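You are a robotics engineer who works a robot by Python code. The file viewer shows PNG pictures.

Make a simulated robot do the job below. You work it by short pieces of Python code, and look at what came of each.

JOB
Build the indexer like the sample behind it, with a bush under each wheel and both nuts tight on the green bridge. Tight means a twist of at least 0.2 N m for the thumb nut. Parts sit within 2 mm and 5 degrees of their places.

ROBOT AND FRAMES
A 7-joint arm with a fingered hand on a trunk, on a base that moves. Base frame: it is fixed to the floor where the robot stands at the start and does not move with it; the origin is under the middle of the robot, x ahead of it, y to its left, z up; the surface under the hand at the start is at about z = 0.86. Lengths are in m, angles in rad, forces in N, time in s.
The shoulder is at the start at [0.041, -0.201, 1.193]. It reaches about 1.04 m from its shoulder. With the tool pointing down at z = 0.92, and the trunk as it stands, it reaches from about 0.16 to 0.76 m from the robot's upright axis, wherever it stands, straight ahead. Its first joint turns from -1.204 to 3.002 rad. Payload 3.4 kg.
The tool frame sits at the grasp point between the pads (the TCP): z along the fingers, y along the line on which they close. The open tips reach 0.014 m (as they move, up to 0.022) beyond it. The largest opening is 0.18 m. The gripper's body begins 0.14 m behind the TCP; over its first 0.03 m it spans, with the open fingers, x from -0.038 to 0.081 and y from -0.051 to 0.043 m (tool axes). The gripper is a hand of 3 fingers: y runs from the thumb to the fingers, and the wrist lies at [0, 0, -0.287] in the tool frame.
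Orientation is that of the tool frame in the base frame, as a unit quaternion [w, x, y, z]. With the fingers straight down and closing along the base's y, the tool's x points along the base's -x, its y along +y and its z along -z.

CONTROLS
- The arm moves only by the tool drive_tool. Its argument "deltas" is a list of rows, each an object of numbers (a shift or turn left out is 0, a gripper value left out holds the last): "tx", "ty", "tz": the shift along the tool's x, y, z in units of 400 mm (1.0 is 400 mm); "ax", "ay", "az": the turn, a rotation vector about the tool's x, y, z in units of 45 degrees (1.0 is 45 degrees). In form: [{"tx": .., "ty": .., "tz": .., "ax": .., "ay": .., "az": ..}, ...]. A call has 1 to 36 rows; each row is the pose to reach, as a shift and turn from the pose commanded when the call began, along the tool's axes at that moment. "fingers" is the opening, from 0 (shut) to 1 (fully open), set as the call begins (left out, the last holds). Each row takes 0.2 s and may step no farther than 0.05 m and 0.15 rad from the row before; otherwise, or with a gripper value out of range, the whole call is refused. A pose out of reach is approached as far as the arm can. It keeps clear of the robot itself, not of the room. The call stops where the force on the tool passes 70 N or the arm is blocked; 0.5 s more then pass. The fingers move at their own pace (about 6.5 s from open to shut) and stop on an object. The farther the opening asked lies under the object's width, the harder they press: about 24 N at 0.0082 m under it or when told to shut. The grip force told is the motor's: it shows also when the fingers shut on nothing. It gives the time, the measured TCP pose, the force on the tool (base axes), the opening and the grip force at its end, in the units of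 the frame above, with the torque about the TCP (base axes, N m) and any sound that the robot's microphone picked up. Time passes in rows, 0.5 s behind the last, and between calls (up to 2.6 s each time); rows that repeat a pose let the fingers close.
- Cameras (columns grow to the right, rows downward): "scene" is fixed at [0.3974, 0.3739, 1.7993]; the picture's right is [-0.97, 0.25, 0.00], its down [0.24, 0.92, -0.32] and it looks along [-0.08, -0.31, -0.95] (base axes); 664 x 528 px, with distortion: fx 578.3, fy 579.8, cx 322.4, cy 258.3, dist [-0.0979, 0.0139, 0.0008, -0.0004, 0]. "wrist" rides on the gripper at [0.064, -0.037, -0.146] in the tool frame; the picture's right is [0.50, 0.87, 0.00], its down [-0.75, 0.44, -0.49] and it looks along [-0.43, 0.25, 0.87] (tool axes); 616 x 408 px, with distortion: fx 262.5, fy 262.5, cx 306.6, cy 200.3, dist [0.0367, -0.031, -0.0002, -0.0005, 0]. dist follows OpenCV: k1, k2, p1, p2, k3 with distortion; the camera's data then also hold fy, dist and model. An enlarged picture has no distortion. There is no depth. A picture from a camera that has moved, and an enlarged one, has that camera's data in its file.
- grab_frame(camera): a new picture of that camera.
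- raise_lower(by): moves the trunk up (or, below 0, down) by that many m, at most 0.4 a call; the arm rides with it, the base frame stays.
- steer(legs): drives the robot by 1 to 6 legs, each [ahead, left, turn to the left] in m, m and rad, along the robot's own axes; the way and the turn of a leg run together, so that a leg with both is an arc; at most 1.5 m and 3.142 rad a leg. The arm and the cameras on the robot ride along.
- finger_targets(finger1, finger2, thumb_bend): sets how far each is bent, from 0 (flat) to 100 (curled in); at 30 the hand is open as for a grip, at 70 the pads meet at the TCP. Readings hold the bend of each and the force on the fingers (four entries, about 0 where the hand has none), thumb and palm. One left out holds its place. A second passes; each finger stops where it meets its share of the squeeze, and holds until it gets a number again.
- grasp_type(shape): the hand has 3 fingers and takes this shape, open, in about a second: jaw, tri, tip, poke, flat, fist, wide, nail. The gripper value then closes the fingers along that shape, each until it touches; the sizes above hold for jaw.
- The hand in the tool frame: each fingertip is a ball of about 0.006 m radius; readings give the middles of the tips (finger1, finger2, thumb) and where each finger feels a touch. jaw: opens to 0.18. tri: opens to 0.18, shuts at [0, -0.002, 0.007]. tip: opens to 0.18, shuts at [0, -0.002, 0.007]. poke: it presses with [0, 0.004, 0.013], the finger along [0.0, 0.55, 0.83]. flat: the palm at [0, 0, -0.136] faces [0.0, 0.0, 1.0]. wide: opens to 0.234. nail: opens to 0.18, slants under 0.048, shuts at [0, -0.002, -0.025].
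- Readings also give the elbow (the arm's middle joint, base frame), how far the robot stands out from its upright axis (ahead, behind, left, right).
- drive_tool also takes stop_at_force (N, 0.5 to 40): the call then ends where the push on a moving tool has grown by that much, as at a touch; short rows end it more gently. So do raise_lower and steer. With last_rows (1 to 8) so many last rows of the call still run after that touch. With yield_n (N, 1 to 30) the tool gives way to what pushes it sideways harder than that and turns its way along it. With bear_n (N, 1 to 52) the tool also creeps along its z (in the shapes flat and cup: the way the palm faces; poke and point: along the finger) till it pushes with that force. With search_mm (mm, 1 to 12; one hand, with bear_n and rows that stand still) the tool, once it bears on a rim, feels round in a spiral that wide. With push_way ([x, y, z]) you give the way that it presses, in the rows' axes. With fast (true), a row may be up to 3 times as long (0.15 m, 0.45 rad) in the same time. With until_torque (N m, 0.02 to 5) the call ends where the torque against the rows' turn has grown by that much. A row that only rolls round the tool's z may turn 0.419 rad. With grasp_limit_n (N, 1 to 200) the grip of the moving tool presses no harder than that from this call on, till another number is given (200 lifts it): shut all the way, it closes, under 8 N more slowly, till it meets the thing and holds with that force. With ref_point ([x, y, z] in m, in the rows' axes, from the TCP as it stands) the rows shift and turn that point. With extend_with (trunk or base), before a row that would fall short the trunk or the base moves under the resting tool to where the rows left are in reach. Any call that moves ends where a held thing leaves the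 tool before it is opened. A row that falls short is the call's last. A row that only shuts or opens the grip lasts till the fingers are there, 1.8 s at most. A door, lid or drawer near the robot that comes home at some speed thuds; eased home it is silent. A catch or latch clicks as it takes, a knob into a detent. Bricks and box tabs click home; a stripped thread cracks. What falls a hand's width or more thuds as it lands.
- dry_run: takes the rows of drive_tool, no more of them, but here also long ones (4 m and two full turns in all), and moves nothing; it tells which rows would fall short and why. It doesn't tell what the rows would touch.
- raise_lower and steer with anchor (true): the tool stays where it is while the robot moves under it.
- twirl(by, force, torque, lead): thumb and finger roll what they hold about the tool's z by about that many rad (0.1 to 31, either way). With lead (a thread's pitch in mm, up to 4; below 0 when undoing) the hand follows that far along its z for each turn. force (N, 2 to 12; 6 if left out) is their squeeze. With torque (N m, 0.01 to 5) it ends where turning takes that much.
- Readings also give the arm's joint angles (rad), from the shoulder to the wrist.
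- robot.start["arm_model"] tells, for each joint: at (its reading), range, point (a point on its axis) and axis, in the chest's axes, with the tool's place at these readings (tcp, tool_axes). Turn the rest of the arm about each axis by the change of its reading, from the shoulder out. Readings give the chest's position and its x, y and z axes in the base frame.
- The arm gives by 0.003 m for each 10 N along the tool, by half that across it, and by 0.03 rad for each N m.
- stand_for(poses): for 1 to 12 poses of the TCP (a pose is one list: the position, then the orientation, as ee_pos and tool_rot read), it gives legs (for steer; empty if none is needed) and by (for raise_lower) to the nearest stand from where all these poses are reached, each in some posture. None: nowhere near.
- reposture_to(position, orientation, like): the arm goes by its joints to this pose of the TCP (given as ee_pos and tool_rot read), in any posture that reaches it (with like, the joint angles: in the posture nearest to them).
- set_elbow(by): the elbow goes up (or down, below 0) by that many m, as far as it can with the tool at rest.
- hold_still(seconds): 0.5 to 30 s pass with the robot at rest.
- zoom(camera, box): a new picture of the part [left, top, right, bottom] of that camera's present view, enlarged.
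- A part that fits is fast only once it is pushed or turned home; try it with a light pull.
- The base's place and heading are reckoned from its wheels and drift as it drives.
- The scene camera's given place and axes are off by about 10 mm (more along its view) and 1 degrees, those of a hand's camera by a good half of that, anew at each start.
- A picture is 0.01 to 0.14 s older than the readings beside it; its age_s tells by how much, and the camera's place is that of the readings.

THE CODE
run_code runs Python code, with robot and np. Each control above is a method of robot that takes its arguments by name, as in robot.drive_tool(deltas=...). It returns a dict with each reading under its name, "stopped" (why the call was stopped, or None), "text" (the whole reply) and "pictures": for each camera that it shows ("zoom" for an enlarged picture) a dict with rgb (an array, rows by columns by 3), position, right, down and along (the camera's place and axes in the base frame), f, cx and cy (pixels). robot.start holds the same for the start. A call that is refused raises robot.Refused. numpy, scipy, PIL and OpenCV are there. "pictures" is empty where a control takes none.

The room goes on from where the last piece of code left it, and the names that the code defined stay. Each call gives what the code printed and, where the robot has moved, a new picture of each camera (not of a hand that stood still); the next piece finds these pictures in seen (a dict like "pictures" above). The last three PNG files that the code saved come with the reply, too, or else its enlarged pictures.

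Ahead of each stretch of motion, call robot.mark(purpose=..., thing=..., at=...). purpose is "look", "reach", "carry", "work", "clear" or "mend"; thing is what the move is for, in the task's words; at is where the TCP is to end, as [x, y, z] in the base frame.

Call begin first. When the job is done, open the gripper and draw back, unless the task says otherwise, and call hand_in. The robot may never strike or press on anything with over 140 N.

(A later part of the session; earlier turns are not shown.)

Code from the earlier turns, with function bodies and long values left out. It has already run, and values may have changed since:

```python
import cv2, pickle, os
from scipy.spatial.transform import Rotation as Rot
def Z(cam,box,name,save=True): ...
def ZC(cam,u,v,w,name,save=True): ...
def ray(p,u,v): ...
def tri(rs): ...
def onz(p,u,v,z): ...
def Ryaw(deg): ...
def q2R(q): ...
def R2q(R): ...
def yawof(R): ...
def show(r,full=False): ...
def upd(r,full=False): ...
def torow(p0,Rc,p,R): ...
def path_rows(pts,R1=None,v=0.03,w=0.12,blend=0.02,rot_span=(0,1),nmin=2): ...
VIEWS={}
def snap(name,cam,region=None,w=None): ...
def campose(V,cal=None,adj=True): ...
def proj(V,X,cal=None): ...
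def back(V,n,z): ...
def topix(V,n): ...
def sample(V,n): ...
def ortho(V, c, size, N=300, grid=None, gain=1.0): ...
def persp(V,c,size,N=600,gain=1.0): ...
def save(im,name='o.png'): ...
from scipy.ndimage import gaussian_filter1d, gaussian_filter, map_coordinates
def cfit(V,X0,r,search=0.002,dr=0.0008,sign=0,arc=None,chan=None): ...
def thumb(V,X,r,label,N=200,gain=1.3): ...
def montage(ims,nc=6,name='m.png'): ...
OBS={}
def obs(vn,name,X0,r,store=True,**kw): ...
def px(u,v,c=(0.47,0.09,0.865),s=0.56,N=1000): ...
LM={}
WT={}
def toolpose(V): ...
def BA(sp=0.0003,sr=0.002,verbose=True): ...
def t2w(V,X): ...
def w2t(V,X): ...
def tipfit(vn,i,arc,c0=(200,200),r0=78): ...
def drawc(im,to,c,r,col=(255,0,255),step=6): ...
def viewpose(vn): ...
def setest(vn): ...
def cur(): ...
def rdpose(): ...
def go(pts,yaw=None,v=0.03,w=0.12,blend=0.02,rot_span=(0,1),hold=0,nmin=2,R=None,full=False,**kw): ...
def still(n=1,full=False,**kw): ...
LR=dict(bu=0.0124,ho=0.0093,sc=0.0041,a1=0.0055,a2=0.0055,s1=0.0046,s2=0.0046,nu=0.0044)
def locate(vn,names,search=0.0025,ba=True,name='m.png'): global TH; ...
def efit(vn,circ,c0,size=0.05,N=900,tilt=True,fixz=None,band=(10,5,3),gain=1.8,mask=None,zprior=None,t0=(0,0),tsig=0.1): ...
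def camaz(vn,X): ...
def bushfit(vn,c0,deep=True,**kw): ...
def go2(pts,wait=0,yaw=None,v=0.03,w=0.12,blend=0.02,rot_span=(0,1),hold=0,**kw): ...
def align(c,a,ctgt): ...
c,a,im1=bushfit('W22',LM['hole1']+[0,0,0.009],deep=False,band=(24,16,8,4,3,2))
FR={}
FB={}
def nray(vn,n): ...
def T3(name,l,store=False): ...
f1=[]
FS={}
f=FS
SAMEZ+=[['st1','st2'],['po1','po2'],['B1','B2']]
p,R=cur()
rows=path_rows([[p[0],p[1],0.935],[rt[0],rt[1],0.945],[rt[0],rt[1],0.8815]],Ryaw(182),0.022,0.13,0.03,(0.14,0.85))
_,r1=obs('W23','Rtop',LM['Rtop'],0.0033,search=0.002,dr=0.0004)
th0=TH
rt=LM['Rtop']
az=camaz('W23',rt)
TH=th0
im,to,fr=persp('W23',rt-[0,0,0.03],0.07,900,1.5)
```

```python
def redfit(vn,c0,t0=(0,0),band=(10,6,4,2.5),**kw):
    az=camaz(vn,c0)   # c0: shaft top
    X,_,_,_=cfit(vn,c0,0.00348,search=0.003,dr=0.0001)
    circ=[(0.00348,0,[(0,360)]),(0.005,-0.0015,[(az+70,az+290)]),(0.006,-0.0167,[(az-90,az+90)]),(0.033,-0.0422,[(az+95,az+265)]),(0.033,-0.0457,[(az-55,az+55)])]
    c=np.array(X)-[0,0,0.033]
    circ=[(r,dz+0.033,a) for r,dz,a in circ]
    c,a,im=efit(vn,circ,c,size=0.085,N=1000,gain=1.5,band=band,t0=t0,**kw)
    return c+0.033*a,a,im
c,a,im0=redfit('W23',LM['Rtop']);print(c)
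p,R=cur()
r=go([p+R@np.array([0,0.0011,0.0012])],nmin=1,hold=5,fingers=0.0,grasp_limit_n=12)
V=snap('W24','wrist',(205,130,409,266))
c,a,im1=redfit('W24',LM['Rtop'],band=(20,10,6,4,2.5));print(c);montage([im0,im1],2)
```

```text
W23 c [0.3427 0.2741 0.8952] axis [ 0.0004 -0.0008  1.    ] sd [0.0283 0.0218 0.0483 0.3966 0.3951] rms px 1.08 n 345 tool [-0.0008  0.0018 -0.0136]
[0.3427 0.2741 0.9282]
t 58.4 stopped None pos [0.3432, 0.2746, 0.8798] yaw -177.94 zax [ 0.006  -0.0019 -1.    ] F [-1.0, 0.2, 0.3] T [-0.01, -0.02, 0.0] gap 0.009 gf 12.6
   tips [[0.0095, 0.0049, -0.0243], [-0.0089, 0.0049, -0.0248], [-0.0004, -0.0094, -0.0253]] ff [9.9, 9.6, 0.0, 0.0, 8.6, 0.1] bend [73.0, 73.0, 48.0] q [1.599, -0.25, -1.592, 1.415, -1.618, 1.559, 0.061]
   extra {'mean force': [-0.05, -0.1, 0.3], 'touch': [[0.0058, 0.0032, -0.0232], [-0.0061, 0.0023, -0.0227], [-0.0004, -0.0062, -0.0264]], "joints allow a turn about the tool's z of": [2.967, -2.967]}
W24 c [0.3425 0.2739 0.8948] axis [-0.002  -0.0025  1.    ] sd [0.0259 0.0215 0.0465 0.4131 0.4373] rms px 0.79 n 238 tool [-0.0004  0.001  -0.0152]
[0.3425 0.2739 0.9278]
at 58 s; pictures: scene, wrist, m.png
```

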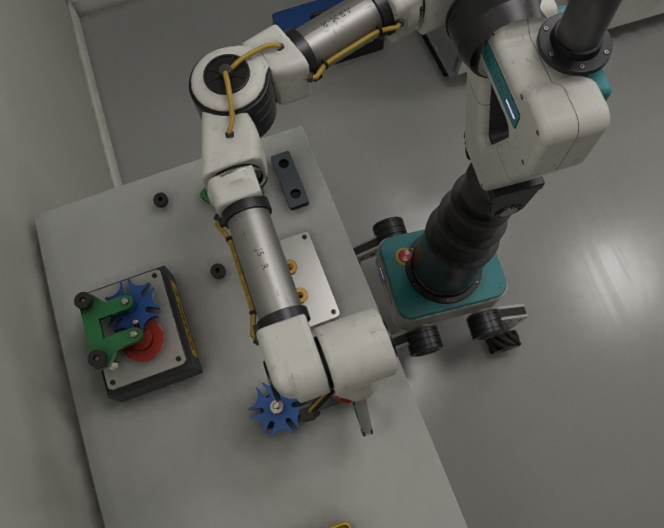

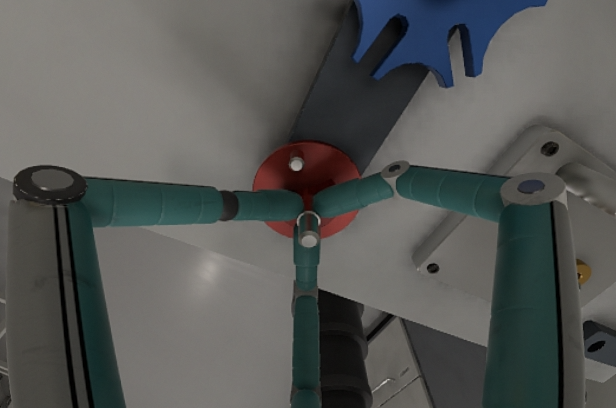

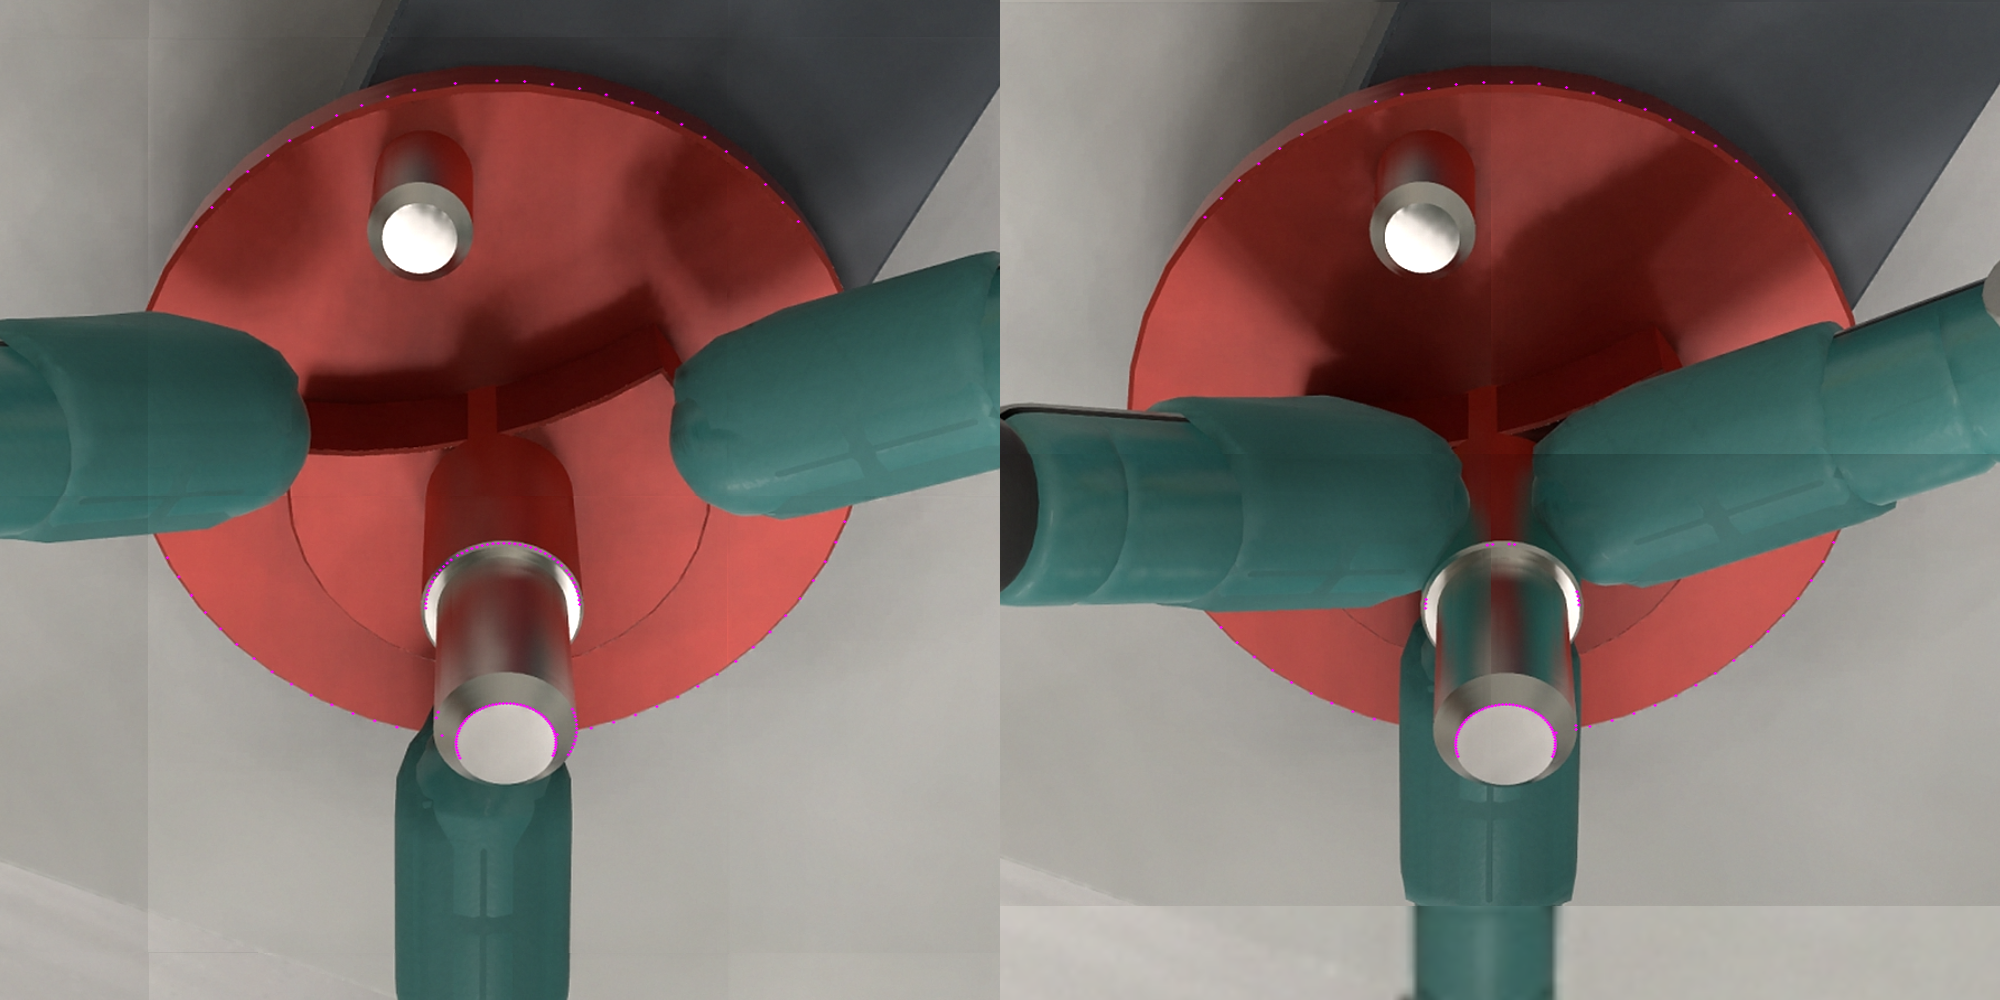

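```python
def redfit(vn,c0,t0=(0,0),band=(10,6,4,2.5),**kw):
    az=camaz(vn,c0)
    X,_,_,_=cfit(vn,c0,0.00348,search=0.004,dr=0.0001)
    base=[(0.00348,0,[(0,360)]),(0.033,-0.0423,[(az+95,az+265)]),(0.033,RB,[(az-50,az+50)])]
    circ=base+[(0.005,-0.0015,[(az+70,az+290)]),(0.006,-0.0167,[(az-90,az+90)]),(0.03262,-0.0419,[(az-70,az+70)])]
    c=np.array(X)-[0,0,0.033];sh=lambda cc:[(r,dz+0.033,a) for r,dz,a in cc]
    c,a,im=efit(vn,sh(base),c,size=0.085,N=1000,gain=1.5,band=band,t0=t0,**kw)
    c,a,im=efit(vn,sh(circ),c,size=0.085,N=1000,gain=1.5,band=(3,2.5),t0=(-a[1],a[0]),**kw)
    return c+0.033*a,a,im
az=camaz('W23',rt);TH=[]
for dz in (-0.0475,-0.0485,-0.0495):
    obs('W23','x',LM['Rtop']+[0,0,dz],0.033,False,search=0.0004,dr=0.0,arc=[(az-60,az+60)])
im,to,fr=persp('W23',LM['Rtop']+[0.026,0.018,-0.045],0.025,600,2.5)
for dz in (-0.0423,-0.0465,-0.0475,-0.0485): drawc(im,to,LM['Rtop']+[0,0,dz],0.033,step=2)
save(im,'o1.png')
RB=-0.0475
c,a,im0=redfit('W23',LM['Rtop']);print(c,LM['Rtop'])
p,R=cur();h2=LM['B2']
dirn=np.degrees(np.arctan2(*(LM['hole1']-LM['hole2'])[[1,0]]));pin=np.degrees(np.arctan2(*(LM['Rpin']-LM['Rtop'])[[1,0]]));print(dirn,pin,yawof(R))
yw=yawof(R)%360+dirn-pin
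robot.mark(purpose='carry',thing='red wheel',at=[h2[0],h2[1],0.882])
r=go([[p[0],p[1],0.926],[h2[0],h2[1],0.926],[h2[0],h2[1],0.907]],yaw=yw,v=0.014,w=0.13,blend=0.018,rot_span=(0.14,0.93))
V=snap('W25','wrist')
save(persp('W25',h2+[0,0,0.03],0.1,800,1.3)[0])
```

```text
W23 x [0.3436 0.2748 0.882 ] r 33.02 e 0.04 ok 0.95
W23 x [0.3431 0.2745 0.881 ] r 33.27 e 0.04 ok 0.95
W23 x [0.3427 0.2742 0.88  ] r 33.48 e 0.04 ok 0.90
W23 c [0.3437 0.2748 0.8967] axis [-0.0015 -0.0023  1.    ] sd [0.019  0.0153 0.0348 0.3347 0.3391] rms px 0.23 n 223 tool [ 0.0002  0.0011 -0.0151]
W23 c [0.3436 0.2748 0.8966] axis [-0.0013 -0.0021  1.    ] sd [0.0148 0.0123 0.0301 0.3194 0.3318] rms px 0.58 n 399 tool [ 0.0002  0.0012 -0.015 ]
[0.3436 0.2747 0.9296] [0.3434 0.2746 0.9295]
-83.80673389790982 46.29635439570999 -178.00173759818338
t 65.1 stopped None pos [0.3847, 0.117, 0.9065] yaw 52.05 zax [-0.0036  0.0027 -1.    ] F [0.7, 0.5, -1.6] T [-0.01, 0.03, 0.0] gap 0.0083 gf 12.1
   tips [[0.0095, 0.0049, -0.0243], [-0.0089, 0.0049, -0.0248], [-0.0004, -0.0094, -0.0253]] ff [10.4, 9.8, 0.0, 0.0, 8.4, 0.0] bend [73.0, 73.0, 48.0] q [1.635, 0.173, -1.555, 1.773, -1.574, 1.585, 2.264]
   extra {'touch': [[0.0067, 0.0029, -0.0248], [-0.006, 0.0021, -0.0233], [0.0002, -0.006, -0.0258]], "joints allow a turn about the tool's z of": [0.698, -5.236]}
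at 65 s; pictures: scene, wrist, o1.png, o.png
```

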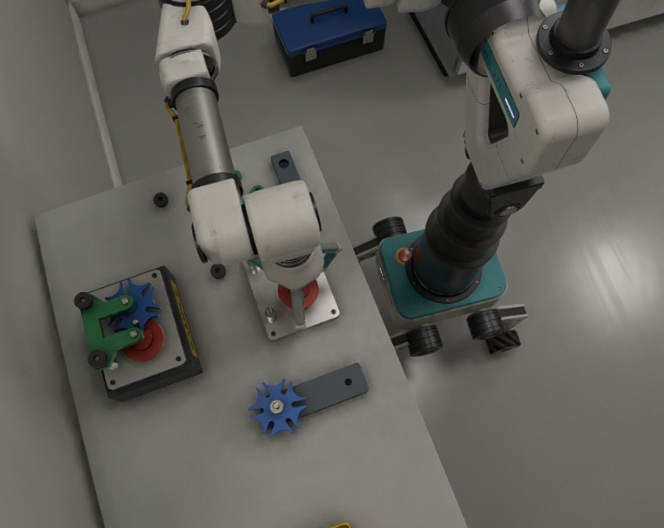

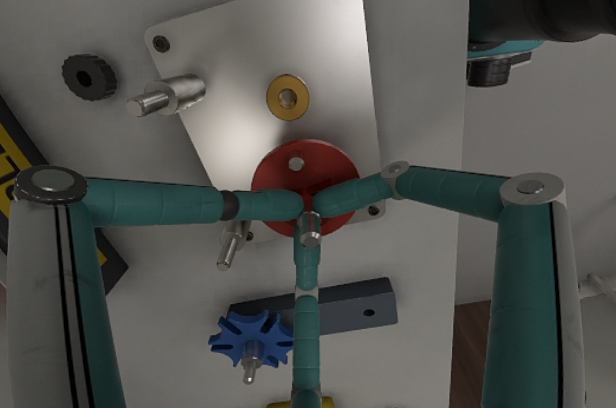

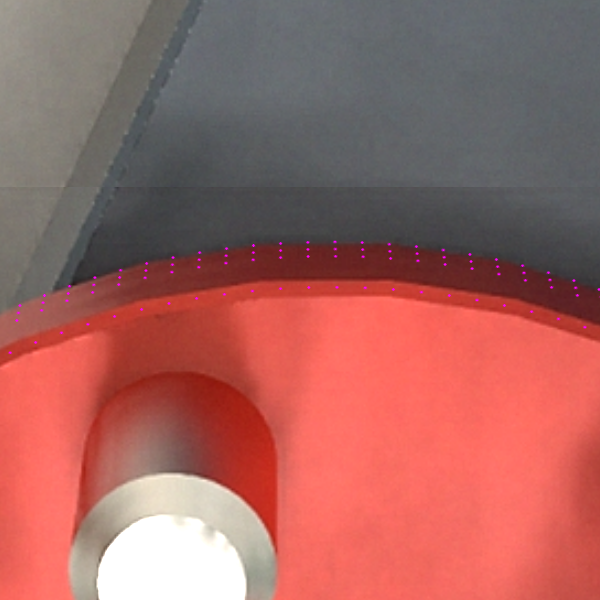

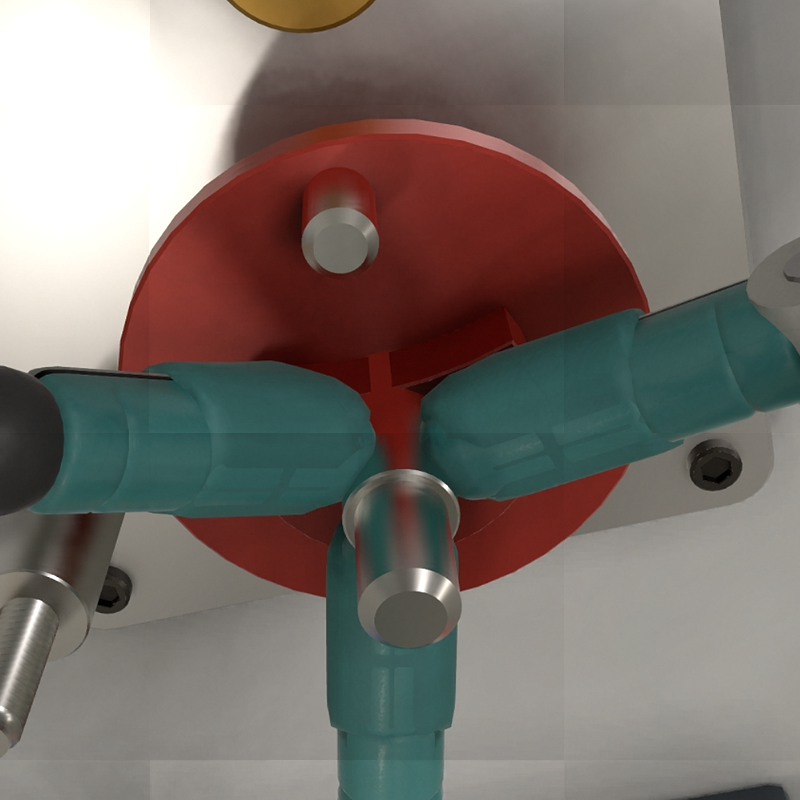

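```python
LR.update(st=0.0031,po=0.0078,Btop=0.00348,Rtop=0.00348,Rpin=0.00283)
locate('W25',['scB','scC','B1','nut2'],name='m0.png')
V=VIEWS['W25']
c,a,im=redfit('W25',t2w(V,[0.0005,0.0005,-0.0495]),band=(20,10,6,4,2.5));save(im)
TH=[];pn,_=obs('W25','x',c+[0.0028,-0.0258,-0.0292],0.00283,False,search=0.003,dr=0.0001)
print('top',c,'axis',a,'bottom',c-0.064*a,'B2',LM['B2'],'B1',LM['B1']);d=pn-(c-0.0292*a);print(np.degrees(np.arctan2(d[1],d[0])),np.linalg.norm(d))
```

```text
W25 scB [0.4565 0.0293 0.878 ] r 4.24 e 0.02 ok 0.98
W25 scC [0.3369 0.1582 0.8779] r 4.22 e 0.05 ok 0.98
W25 B1 [0.3897 0.0665 0.8834] r 12.41 e 0.02 ok 1.00
W25 nut2 [0.5094 0.0401 0.8773] r 4.40 e 0.05 ok 1.00
cost 50.73202267663768 n 469 wrist [-0.8203 -3.2114 -0.3734 -6.2508  3.6218 -6.5241] +- [0.3309 0.3106 0.4573 1.2661 1.4072 1.3688]
scene [ -2.4549   2.2126  -4.6228  11.7405 -11.3662   0.2046]
est W25 [0.3849 0.1181 0.907 ] yaw 52.02 [-0.005   0.0023 -1.    ]
W25 c [0.3849 0.1198 0.9207] axis [-0.0395  0.0291  0.9988] sd [0.0159 0.0319 0.0482 0.4064 0.4902] rms px 0.84 n 207 tool [-0.0014  0.0011 -0.0137]
W25 c [0.3849 0.1198 0.9207] axis [-0.0398  0.0288  0.9988] sd [0.0141 0.0308 0.0465 0.3967 0.4611] rms px 0.88 n 256 tool [-0.0013  0.0011 -0.0138]
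W25 x [0.3872 0.0932 0.9245] r 2.91 e 0.04 ok 0.98
top [0.3836 0.1207 0.9537] axis [-0.0398  0.0288  0.9988] bottom [0.3861 0.1189 0.8898] B2 [0.384  0.1188 0.8835] B1 [0.3896 0.0667 0.8834]
-84.70305625793276 0.02676528981300952
at 65 s; pictures: m0.png, o.png
```

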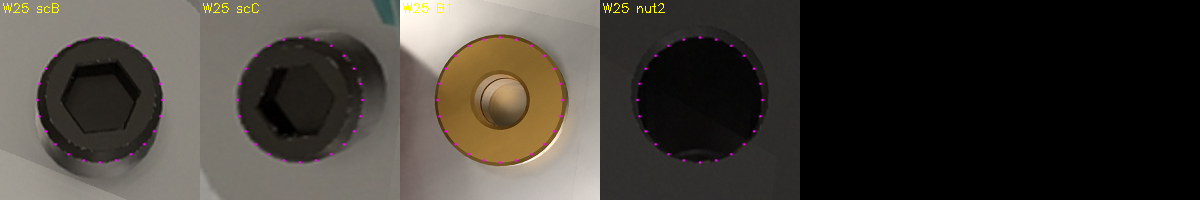

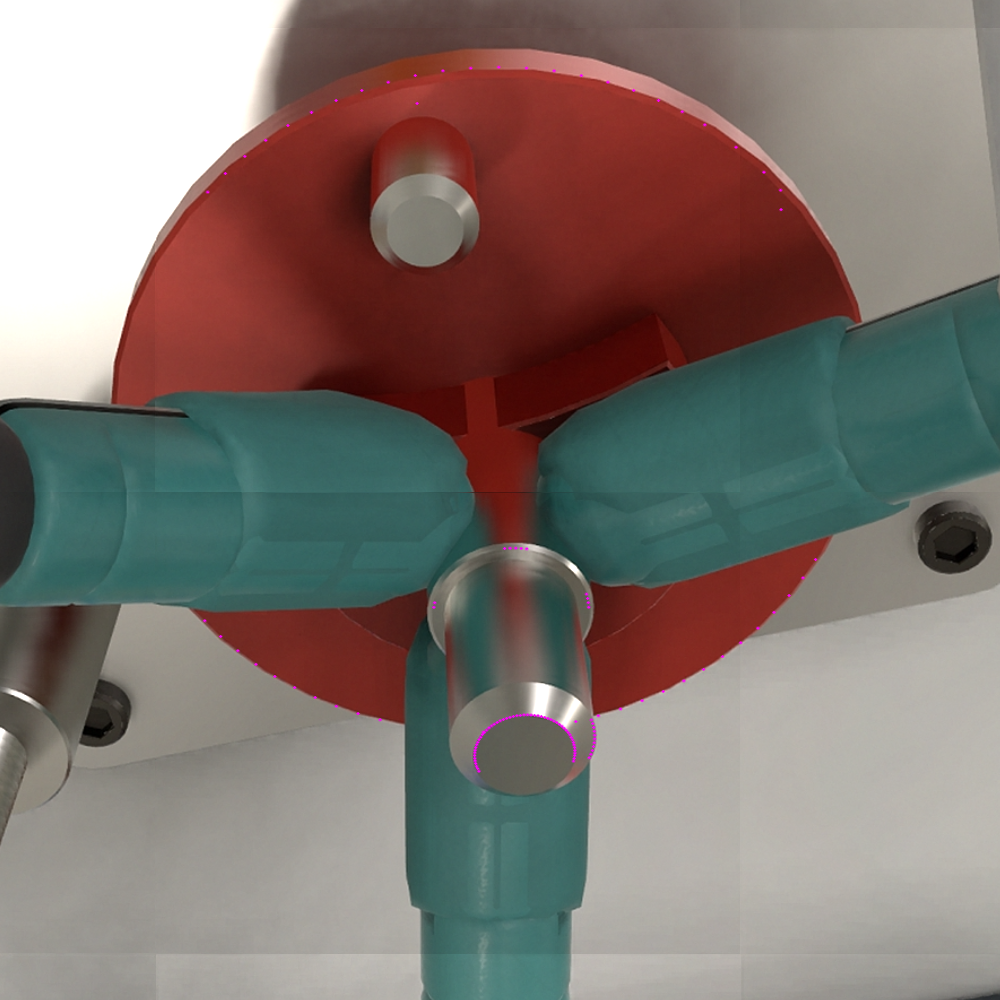

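```python
def redfit(vn,top,a0,band=(8,5,3),**kw):
    az=camaz(vn,top);a0=np.array(a0)/np.linalg.norm(a0)
    X,_,_,_=cfit(vn,top,0.00348,search=0.003,dr=0.0001)
    base=[(0.00348,0,[(0,360)]),(0.033,-0.0423,[(az+95,az+265)]),(0.033,RB,[(az-50,az+50)])]
    circ=base+[(0.005,-0.0015,[(az+70,az+290)]),(0.006,-0.0167,[(az-90,az+90)]),(0.033,-0.0423,[(az-60,az+60)])]
    c=np.array(X)-0.033*a0;sh=lambda cc:[(r,dz+0.033,a) for r,dz,a in cc]
    c,a,im=efit(vn,sh(base[:2]),c,size=0.085,N=1000,gain=1.5,band=(20,10,5),t0=(-a0[1],a0[0]),zprior=(c[2],1e-6))
    c,a,im=efit(vn,sh(base),c,size=0.085,N=1000,gain=1.5,band=band,t0=(-a[1],a[0]),**kw)
    c,a,im=efit(vn,sh(circ),c,size=0.085,N=1000,gain=1.5,band=(3,2.5),t0=(-a[1],a[0]),**kw)
    return c+0.033*a,a,im
c,a,im=redfit('W23',LM['Rtop'],[0,0,1]);print(c-LM['Rtop'],a)
c,a,im=redfit('W25',t2w(V,[0.0005,0.002,-0.0496]),[-0.04,0.02,1]);save(im)
pn,_=obs('W25','x',c-0.0292*a+[0.0028,-0.0258,0.0006],0.00283,False,search=0.003,dr=0.0001)
print('top',c,'axis',a,'bottom',c-0.065*a,'B2',LM['B2'],'B1',LM['B1']);d=pn-(c-0.0292*a);print(np.degrees(np.arctan2(d[1],d[0])),np.linalg.norm(d))
```

```text
W23 c [0.3435 0.2747 0.8965] axis [-0.001  -0.0018  1.    ] sd [0.0127 0.0123 0.001  0.3709 0.3756] rms px 0.29 n 173 tool [ 0.      0.0013 -0.0149]
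W23 c [0.3437 0.2748 0.8968] axis [-0.0015 -0.0022  1.    ] sd [0.0191 0.0153 0.035  0.3356 0.3414] rms px 0.22 n 221 tool [ 0.0002  0.0011 -0.0151]
W23 c [0.3437 0.2748 0.8968] axis [-0.0015 -0.002   1.    ] sd [0.0141 0.0119 0.0293 0.3157 0.3293] rms px 0.52 n 397 tool [ 0.0003  0.0011 -0.0152]
[0.0002 0.0001 0.0003] [-0.0015 -0.002   1.    ]
W25 c [0.3847 0.1174 0.9236] axis [-0.0391  0.0327  0.9987] sd [0.0161 0.0139 0.001  0.4075 0.4825] rms px 0.57 n 157 tool [ 0.0006 -0.0002 -0.0166]
W25 c [0.3847 0.1174 0.9237] axis [-0.0389  0.0329  0.9987] sd [0.013  0.023  0.0377 0.3745 0.409 ] rms px 0.34 n 206 tool [ 0.0007 -0.0002 -0.0167]
W25 c [0.3847 0.1174 0.9237] axis [-0.0388  0.0327  0.9987] sd [0.0106 0.0166 0.0311 0.3676 0.3553] rms px 0.41 n 304 tool [ 0.0007 -0.0002 -0.0168]
W25 x [0.3869 0.0918 0.9281] r 2.82 e 0.04 ok 0.98
top [0.3834 0.1184 0.9567] axis [-0.0388  0.0327  0.9987] bottom [0.3859 0.1163 0.8918] B2 [0.384  0.1188 0.8835] B1 [0.3896 0.0667 0.8834]
-84.7222513940137 0.025810547080032997
at 65 s; pictures: o.png
```

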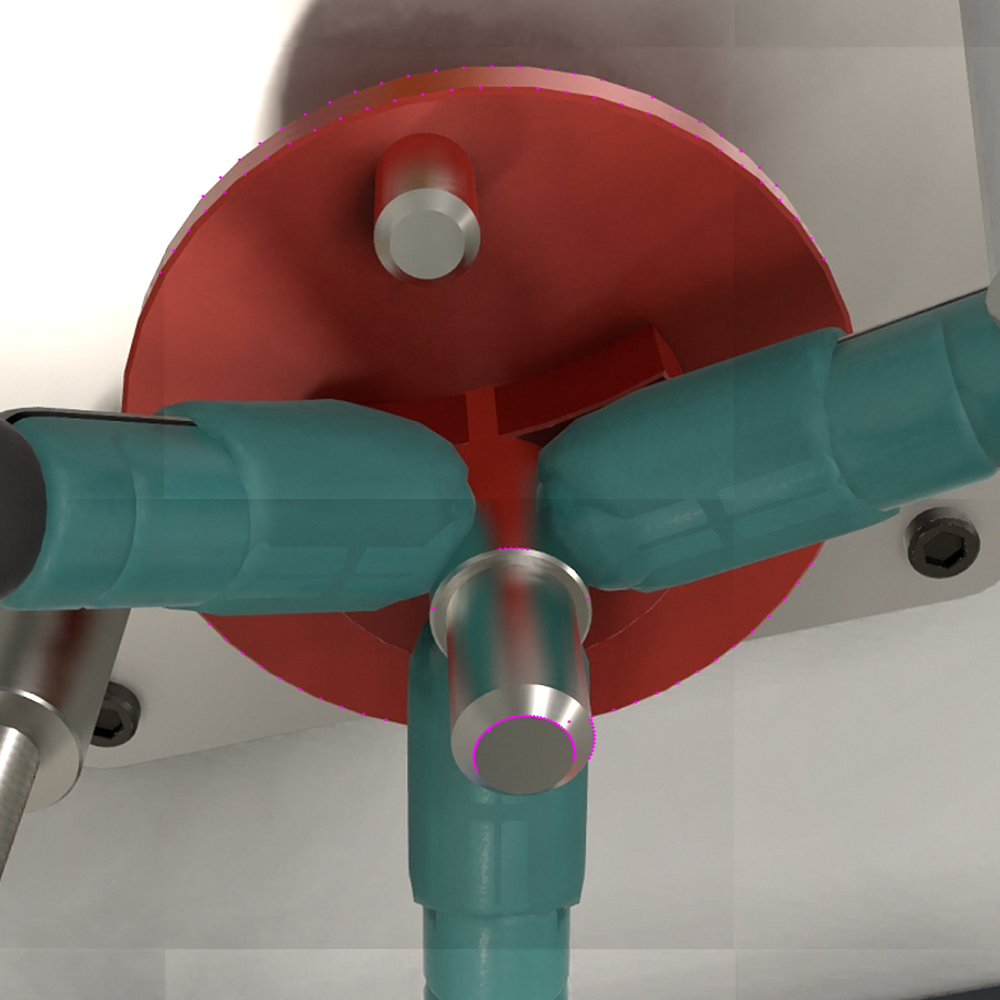

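```python
def align(c,a,ctgt,dyaw=0):
    p,R=cur();a=np.array(a)/np.linalg.norm(a);w=np.cross(a,[0,0,1.]);n=np.linalg.norm(w)
    dR=Rot.from_euler('z',dyaw,degrees=True).as_matrix()@Rot.from_rotvec(w/max(n,1e-9)*np.arcsin(n)).as_matrix()
    return np.array(ctgt)+dR@(p-np.array(c)),dR@R
h2=LM['B2']
pt,Rt=align(c+[0,0.0001,-0.0002],a+[0.0005,0.0,0],[h2[0],h2[1],0.9515],0.8)
r=go([pt],R=Rt,v=0.002,w=0.02)
V=snap('W26','wrist',(110,20,416,292))
locate('W26',['scB','scC','B1'],name='m0.png')
c,a,im=redfit('W26',t2w(V,w2t(VIEWS['W25'],c)),[0,0,1]);save(im)
print('top',c,'axis',a,'bottom',c-0.065*a,'B2',LM['B2'])
```

```text
t 66.0 stopped None pos [0.3822, 0.1193, 0.9022] yaw 52.46 zax [-0.0356  0.0315 -0.9989] F [0.2, -0.9, -1.4] T [0.01, 0.01, 0.01] gap 0.0083 gf 12.2
   tips [[0.0095, 0.0049, -0.0243], [-0.0089, 0.0049, -0.0248], [-0.0004, -0.0094, -0.0253]] ff [10.3, 9.7, 0.0, 0.0, 8.4, 0.0] bend [73.0, 73.0, 48.0] q [1.613, 0.194, -1.548, 1.77, -1.566, 1.562, 2.232]
   extra {'touch': [[0.0053, 0.003, -0.0241], [-0.0063, 0.0027, -0.0233], [-0.0001, -0.0055, -0.0264]], "joints allow a turn about the tool's z of": [0.698, -5.061]}
W26 scB [0.4534 0.0301 0.878 ] r 4.15 e 0.02 ok 0.99
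W26 scC [0.3359 0.1575 0.878 ] r 4.18 e 0.05 ok 0.99
W26 B1 [0.3877 0.0664 0.8834] r 12.59 e 0.09 ok 0.82
cost 57.860236405771076 n 481 wrist [-0.8532 -3.094  -0.3286 -5.758   3.67   -7.0957] +- [0.328  0.3106 0.4571 1.2557 1.3989 1.3524]
scene [ -2.07     2.5077  -4.5377  11.9719 -11.6453  -0.1881]
est W26 [0.3837 0.1195 0.9019] yaw 52.51 [-0.037   0.0333 -0.9988]
W26 c [0.3841 0.1182 0.9188] axis [-0.008   0.0026  1.    ] sd [0.0156 0.0138 0.001  0.3964 0.4662] rms px 0.40 n 155 tool [ 0.0008 -0.0003 -0.0169]
W26 c [0.3841 0.1184 0.9185] axis [-0.008   0.0024  1.    ] sd [0.0124 0.0231 0.0356 0.3641 0.3927] rms px 0.30 n 208 tool [ 0.0006 -0.0002 -0.0166]
W26 c [0.3841 0.1183 0.9186] axis [-0.0081  0.0023  1.    ] sd [0.0103 0.0171 0.0298 0.3568 0.3487] rms px 0.44 n 312 tool [ 0.0006 -0.0002 -0.0167]
top [0.3838 0.1184 0.9516] axis [-0.0081  0.0023  1.    ] bottom [0.3843 0.1183 0.8866] B2 [0.3839 0.1189 0.8833]
at 66 s; pictures: scene, wrist, m0.png, o.png
```

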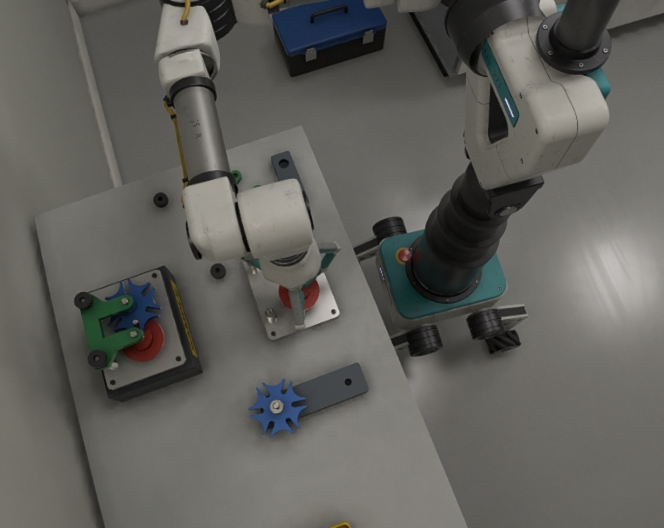

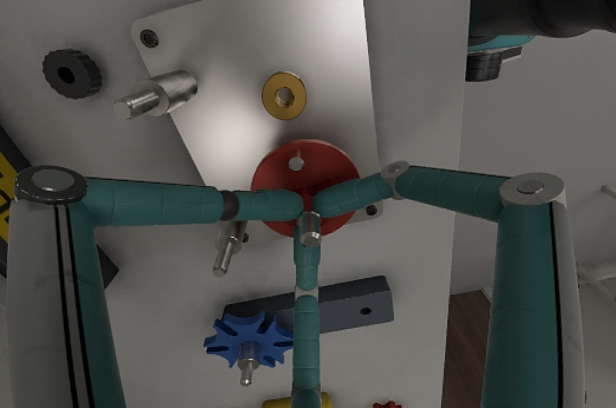

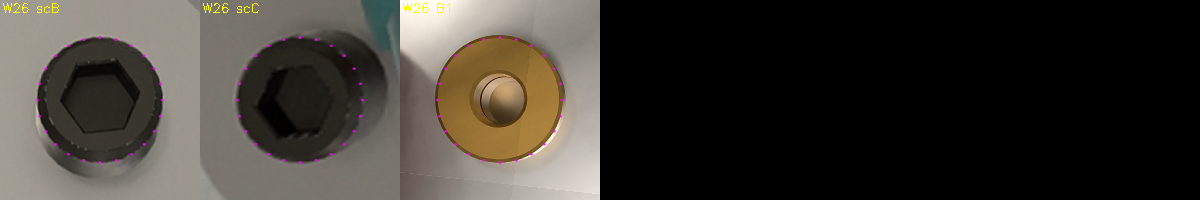

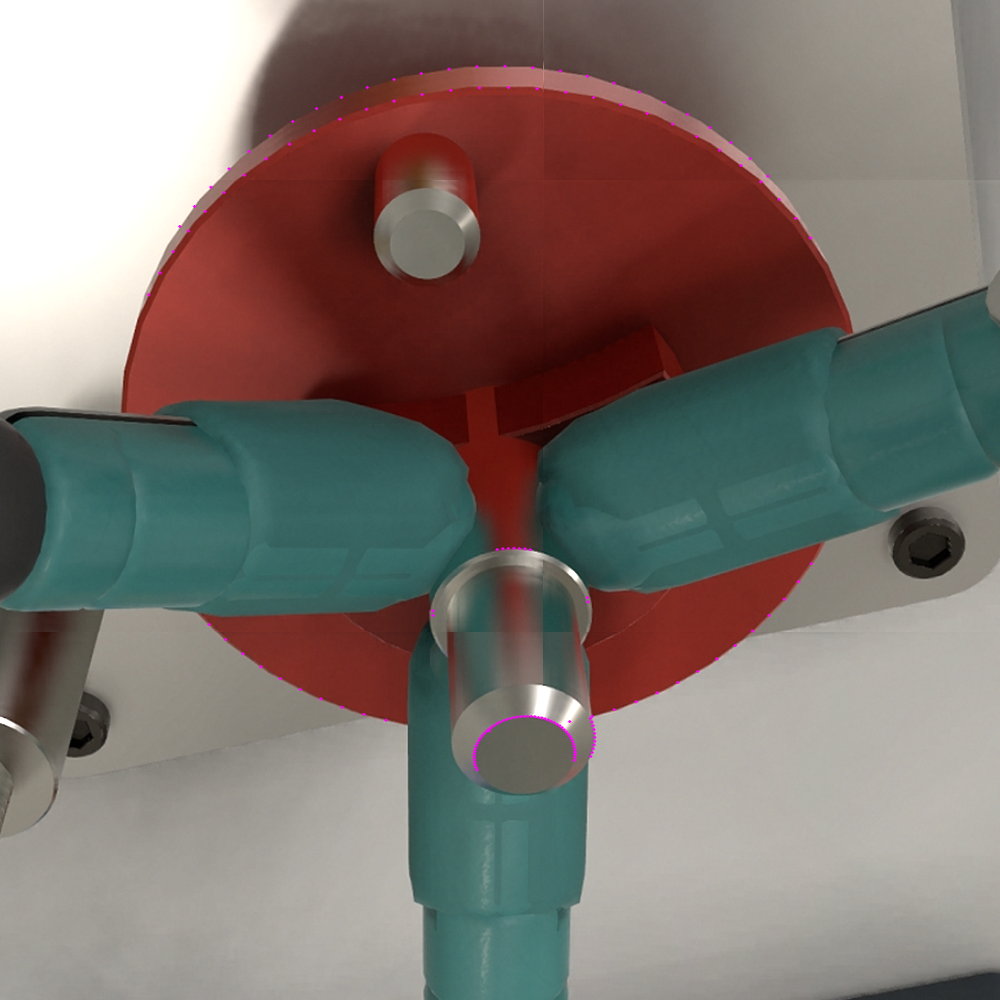

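```python
WT[('W26','B1')]=0.0005
p,R=cur();d=np.array([-0.0002,0.0005,0]);ct=w2t(VIEWS['W26'],c)
r=go([p+d+[0,0,-0.0015],p+d+[0,0,-0.0212]],v=0.0025,blend=0.0005,hold=1,stop_at_force=5)
V=snap('W27','wrist',(110,10,416,282))
locate('W27',['scB','scC','B1'],name='m0.png')
c,a,im=redfit('W27',t2w(V,ct),[0,0,1]);save(im)
pn,_=obs('W27','x',c-0.0292*a+[0.0028,-0.0258,0.0],0.00283,False,search=0.003,dr=0.0001)
print('top',c,'axis',a,'bottom',c-0.065*a,'B2',LM['B2']);d=pn-(c-0.0292*a);print(np.degrees(np.arctan2(d[1],d[0])),np.linalg.norm(d))
```

```text
t 68.7 stopped None pos [0.3825, 0.1198, 0.8823] yaw 52.46 zax [-0.04    0.036  -0.9986] F [0.7, -0.3, 0.2] T [0.0, 0.03, -0.02] gap 0.0083 gf 12.1
   tips [[0.0095, 0.0049, -0.0243], [-0.0089, 0.0049, -0.0248], [-0.0004, -0.0094, -0.0253]] ff [10.3, 10.5, 0.1, 0.1, 8.3, 0.1] bend [73.0, 73.0, 48.0] q [1.583, 0.194, -1.571, 1.766, -1.595, 1.538, 2.227]
   extra {'touch': [[0.0057, 0.0031, -0.0239], [-0.0056, 0.0026, -0.0237], [-0.0003, -0.005, -0.026]], "joints allow a turn about the tool's z of": [0.873, -5.061]}
W27 scB [0.4558 0.0298 0.8779] r 4.21 e 0.03 ok 1.00
W27 scC [0.3367 0.1576 0.8778] r 4.20 e 0.07 ok 0.94
W27 B1 [0.3894 0.0666 0.8833] r 12.33 e 0.02 ok 1.00
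cost 57.100108794654126 n 493 wrist [-0.8876 -3.1043 -0.3136 -5.8447  3.8279 -7.0361] +- [0.3219 0.3074 0.4538 1.2386 1.3801 1.3287]
scene [ -2.1696   2.5256  -4.5572  11.9879 -11.5225  -0.3564]
est W27 [0.3834 0.1205 0.8817] yaw 52.53 [-0.0382  0.0371 -0.9986]
W27 c [0.3837 0.1193 0.8984] axis [-0.0014  0.0049  1.    ] sd [0.0155 0.0134 0.001  0.3828 0.464 ] rms px 0.63 n 159 tool [ 0.0006 -0.0001 -0.0167]
W27 c [0.3837 0.1192 0.8984] axis [-0.0015  0.0047  1.    ] sd [0.013  0.0246 0.0365 0.3566 0.4097] rms px 0.34 n 203 tool [ 0.0007 -0.0001 -0.0167]
W27 c [0.3837 0.1192 0.8985] axis [-0.0014  0.0048  1.    ] sd [0.0108 0.0174 0.0298 0.3541 0.3628] rms px 0.49 n 305 tool [ 0.0007 -0.0001 -0.0168]
W27 x [0.3861 0.0934 0.9023] r 2.83 e 0.03 ok 0.96
top [0.3837 0.1194 0.9315] axis [-0.0014  0.0048  1.    ] bottom [0.3838 0.1191 0.8665] B2 [0.3838 0.1189 0.8833]
-84.78503236042035 0.02591339174211494
at 69 s; pictures: scene, wrist, m0.png, o.png
```

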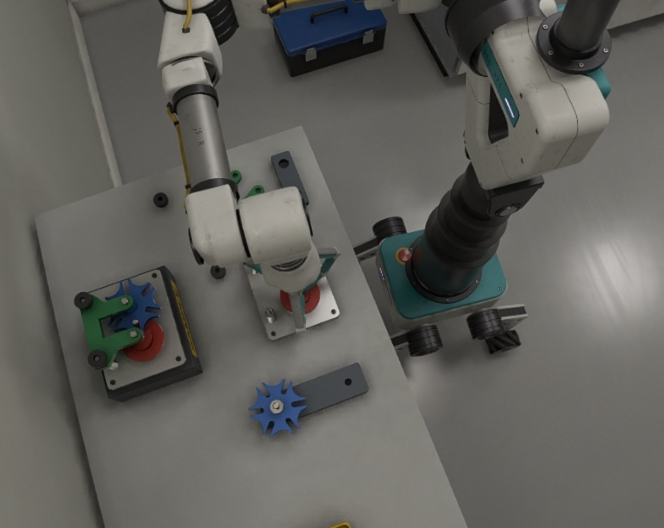

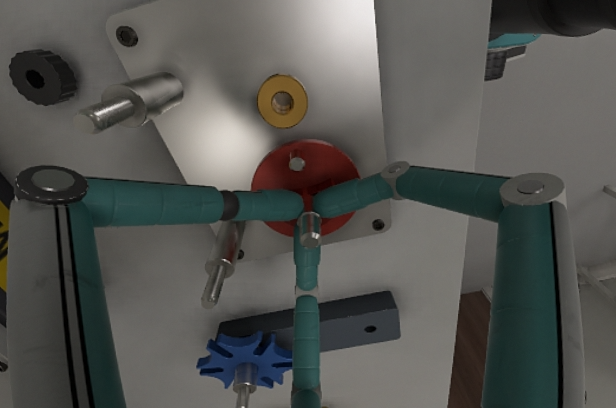

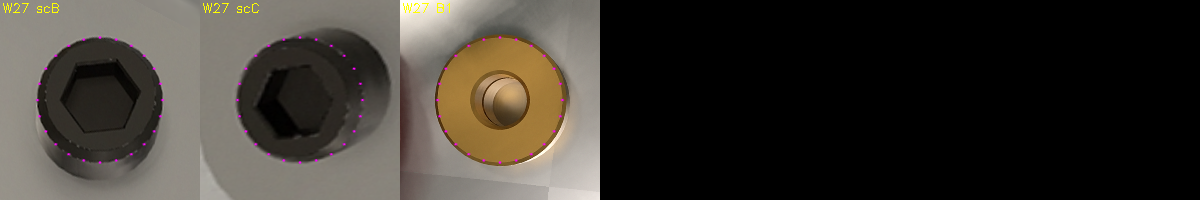

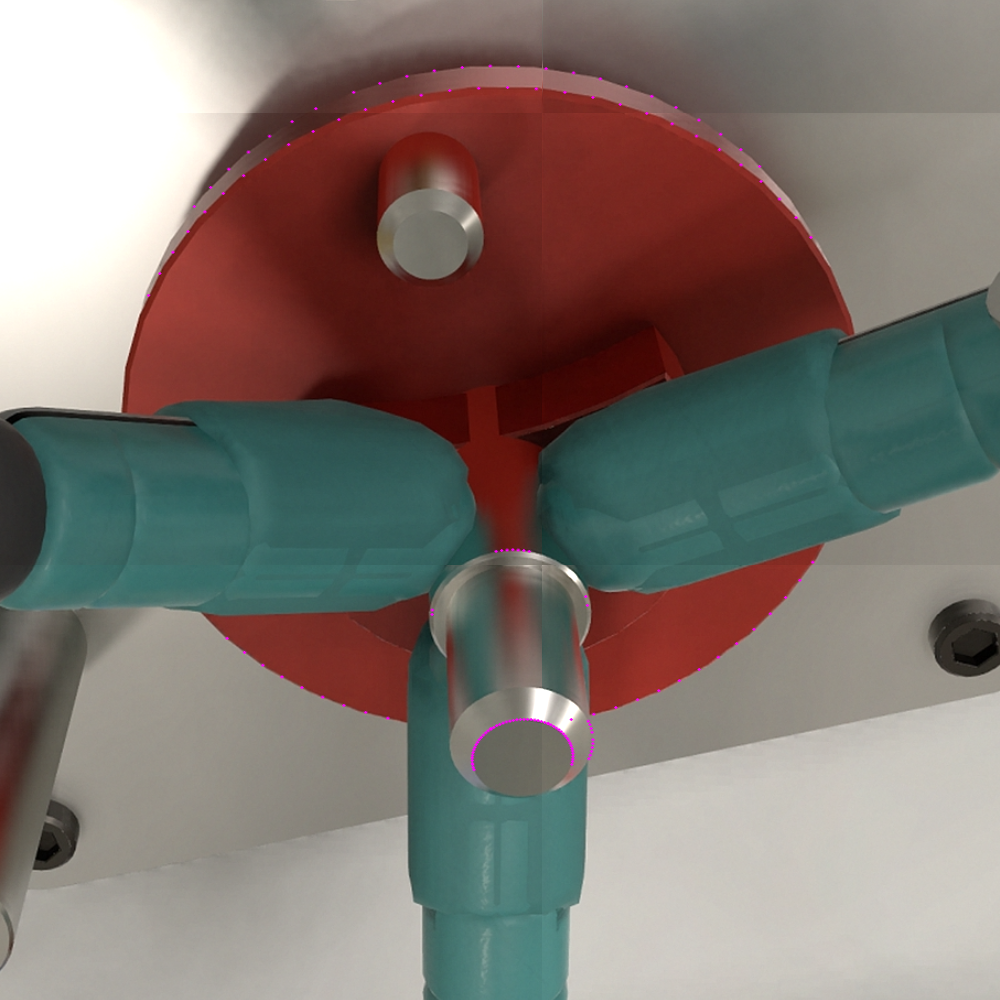

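```python
bt=LM['Btop'];print(bt)
ims=[ortho(vn,[bt[0],bt[1],0.896],0.1,660,gain=1.6) for vn in ['S0','W23','W25']]
for im in ims: cv2.drawMarker(im,(330,330),(255,0,255))
montage(ims,3)
im=ortho('S0',[bt[0],bt[1],0.896],0.1,1000).astype(float);m=(im[...,2]-im[...,0]>30).astype(float)
t=np.radians(np.arange(0,360,0.25))
for rr in (0.028,0.032,0.04):
    pr=map_coordinates(m,[499.5-rr*1e4*np.cos(t),499.5-rr*1e4*np.sin(t)],order=1)
    print(rr,np.degrees(np.angle((pr*np.exp(6j*t)).sum()*(1 if rr>0.036 else -1)))/6)
```

```text
[0.459  0.2874 0.9291]
0.028 -3.787931887135995
0.032 -3.7661236054636653
0.04 -3.7549558398821627
at 69 s; pictures: m.png
```

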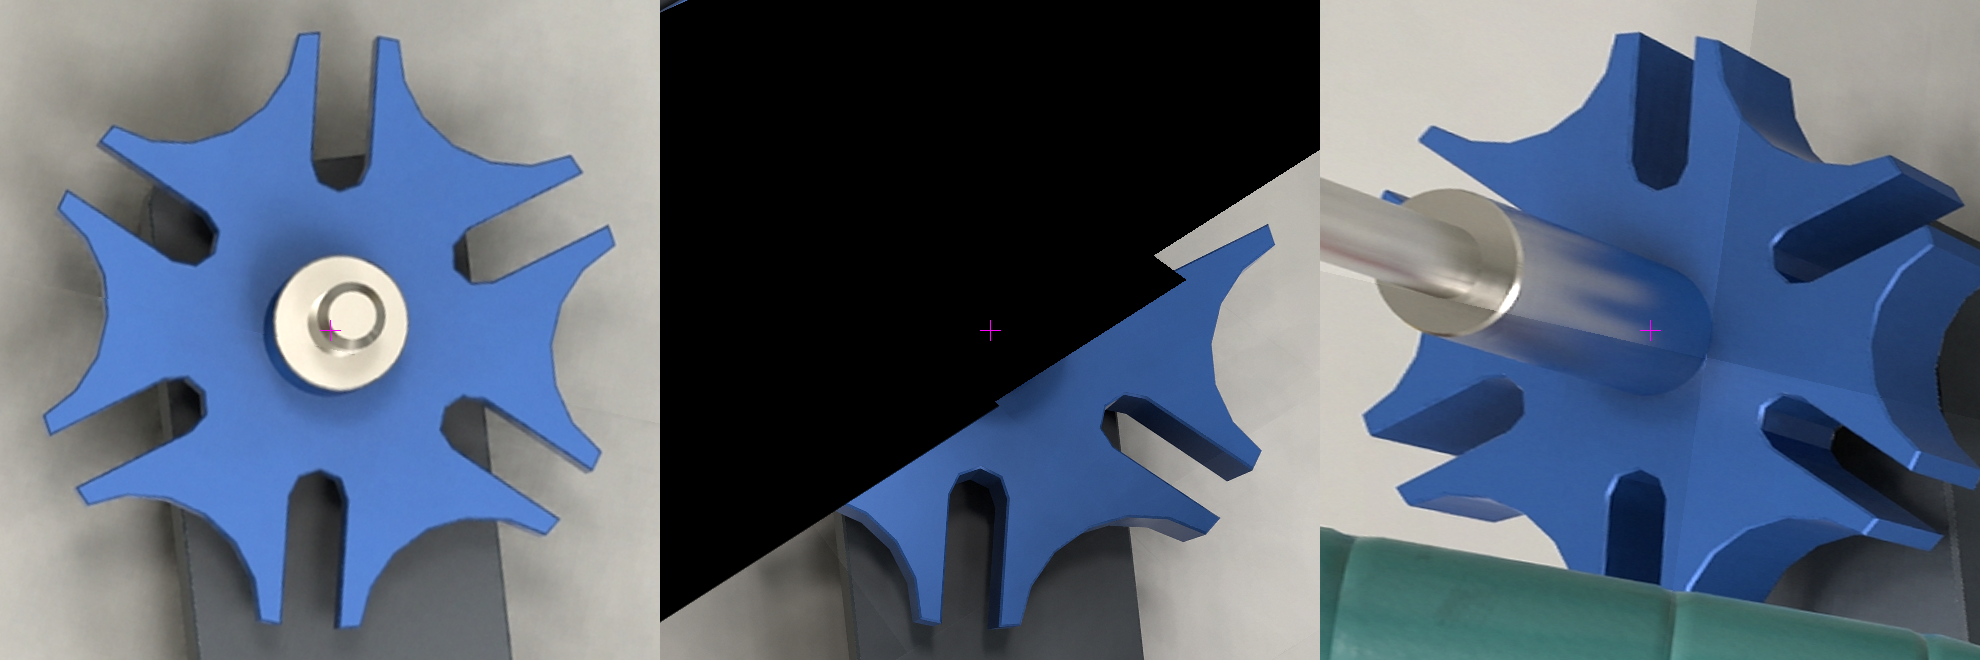

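```python
p,R=cur()
robot.mark(purpose='clear',thing='red wheel',at=[p[0],p[1],0.94])
r=still(1,fingers=0.18)
if r['finger_gap']>0.028:
    robot.mark(purpose='reach',thing='blue wheel',at=[bt[0],bt[1],0.879])
    r=go([[p[0]+0.001,p[1]-0.001,0.945],[bt[0],bt[1],0.945],[bt[0],bt[1],0.880]],yaw=140,v=0.018,w=0.13,blend=0.025,rot_span=(0.12,0.88))
    V=snap('W28','wrist')
    snap('S28','scene',(235,225,345,345))
    save(persp('W28',bt-[0,0,0.03],0.11,800,1.3)[0])
```

```text
t 70.1 stopped None pos [0.3829, 0.1205, 0.8804] yaw 52.46 zax [-0.04    0.036  -0.9986] F [-0.3, -0.6, -0.6] T [0.01, 0.01, 0.0] gap 0.0315 gf 0.0
   tips [[0.0204, 0.0112, -0.0253], [-0.0194, 0.0107, -0.0251], [0.0002, -0.0221, -0.0247]] ff [0.2, 0.1, 0.0, 0.1, 0.0, 0.0] bend [68.0, 68.0, 48.0] q [1.581, 0.192, -1.573, 1.766, -1.597, 1.536, 2.229]
   extra {'mean force': [0.11, -0.18, 0.42], "joints allow a turn about the tool's z of": [0.873, -5.061]}
t 75.8 stopped None pos [0.4565, 0.2877, 0.8778] yaw 140.48 zax [-0.0058 -0.0043 -1.    ] F [0.7, -0.3, 0.1] T [-0.04, 0.0, -0.02] gap 0.0322 gf 0.0
   tips [[0.0204, 0.0112, -0.0253], [-0.0194, 0.0107, -0.0251], [-0.0005, -0.0223, -0.0255]] ff [0.0, 0.0, 0.1, 0.0, 0.1, 0.0] bend [68.0, 68.0, 48.0] q [1.6, -0.278, -1.587, 1.051, -1.602, 1.55, 0.45]
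   extra {"joints allow a turn about the tool's z of": [2.618, -3.316]}
at 76 s; pictures: scene, wrist, o.png
```

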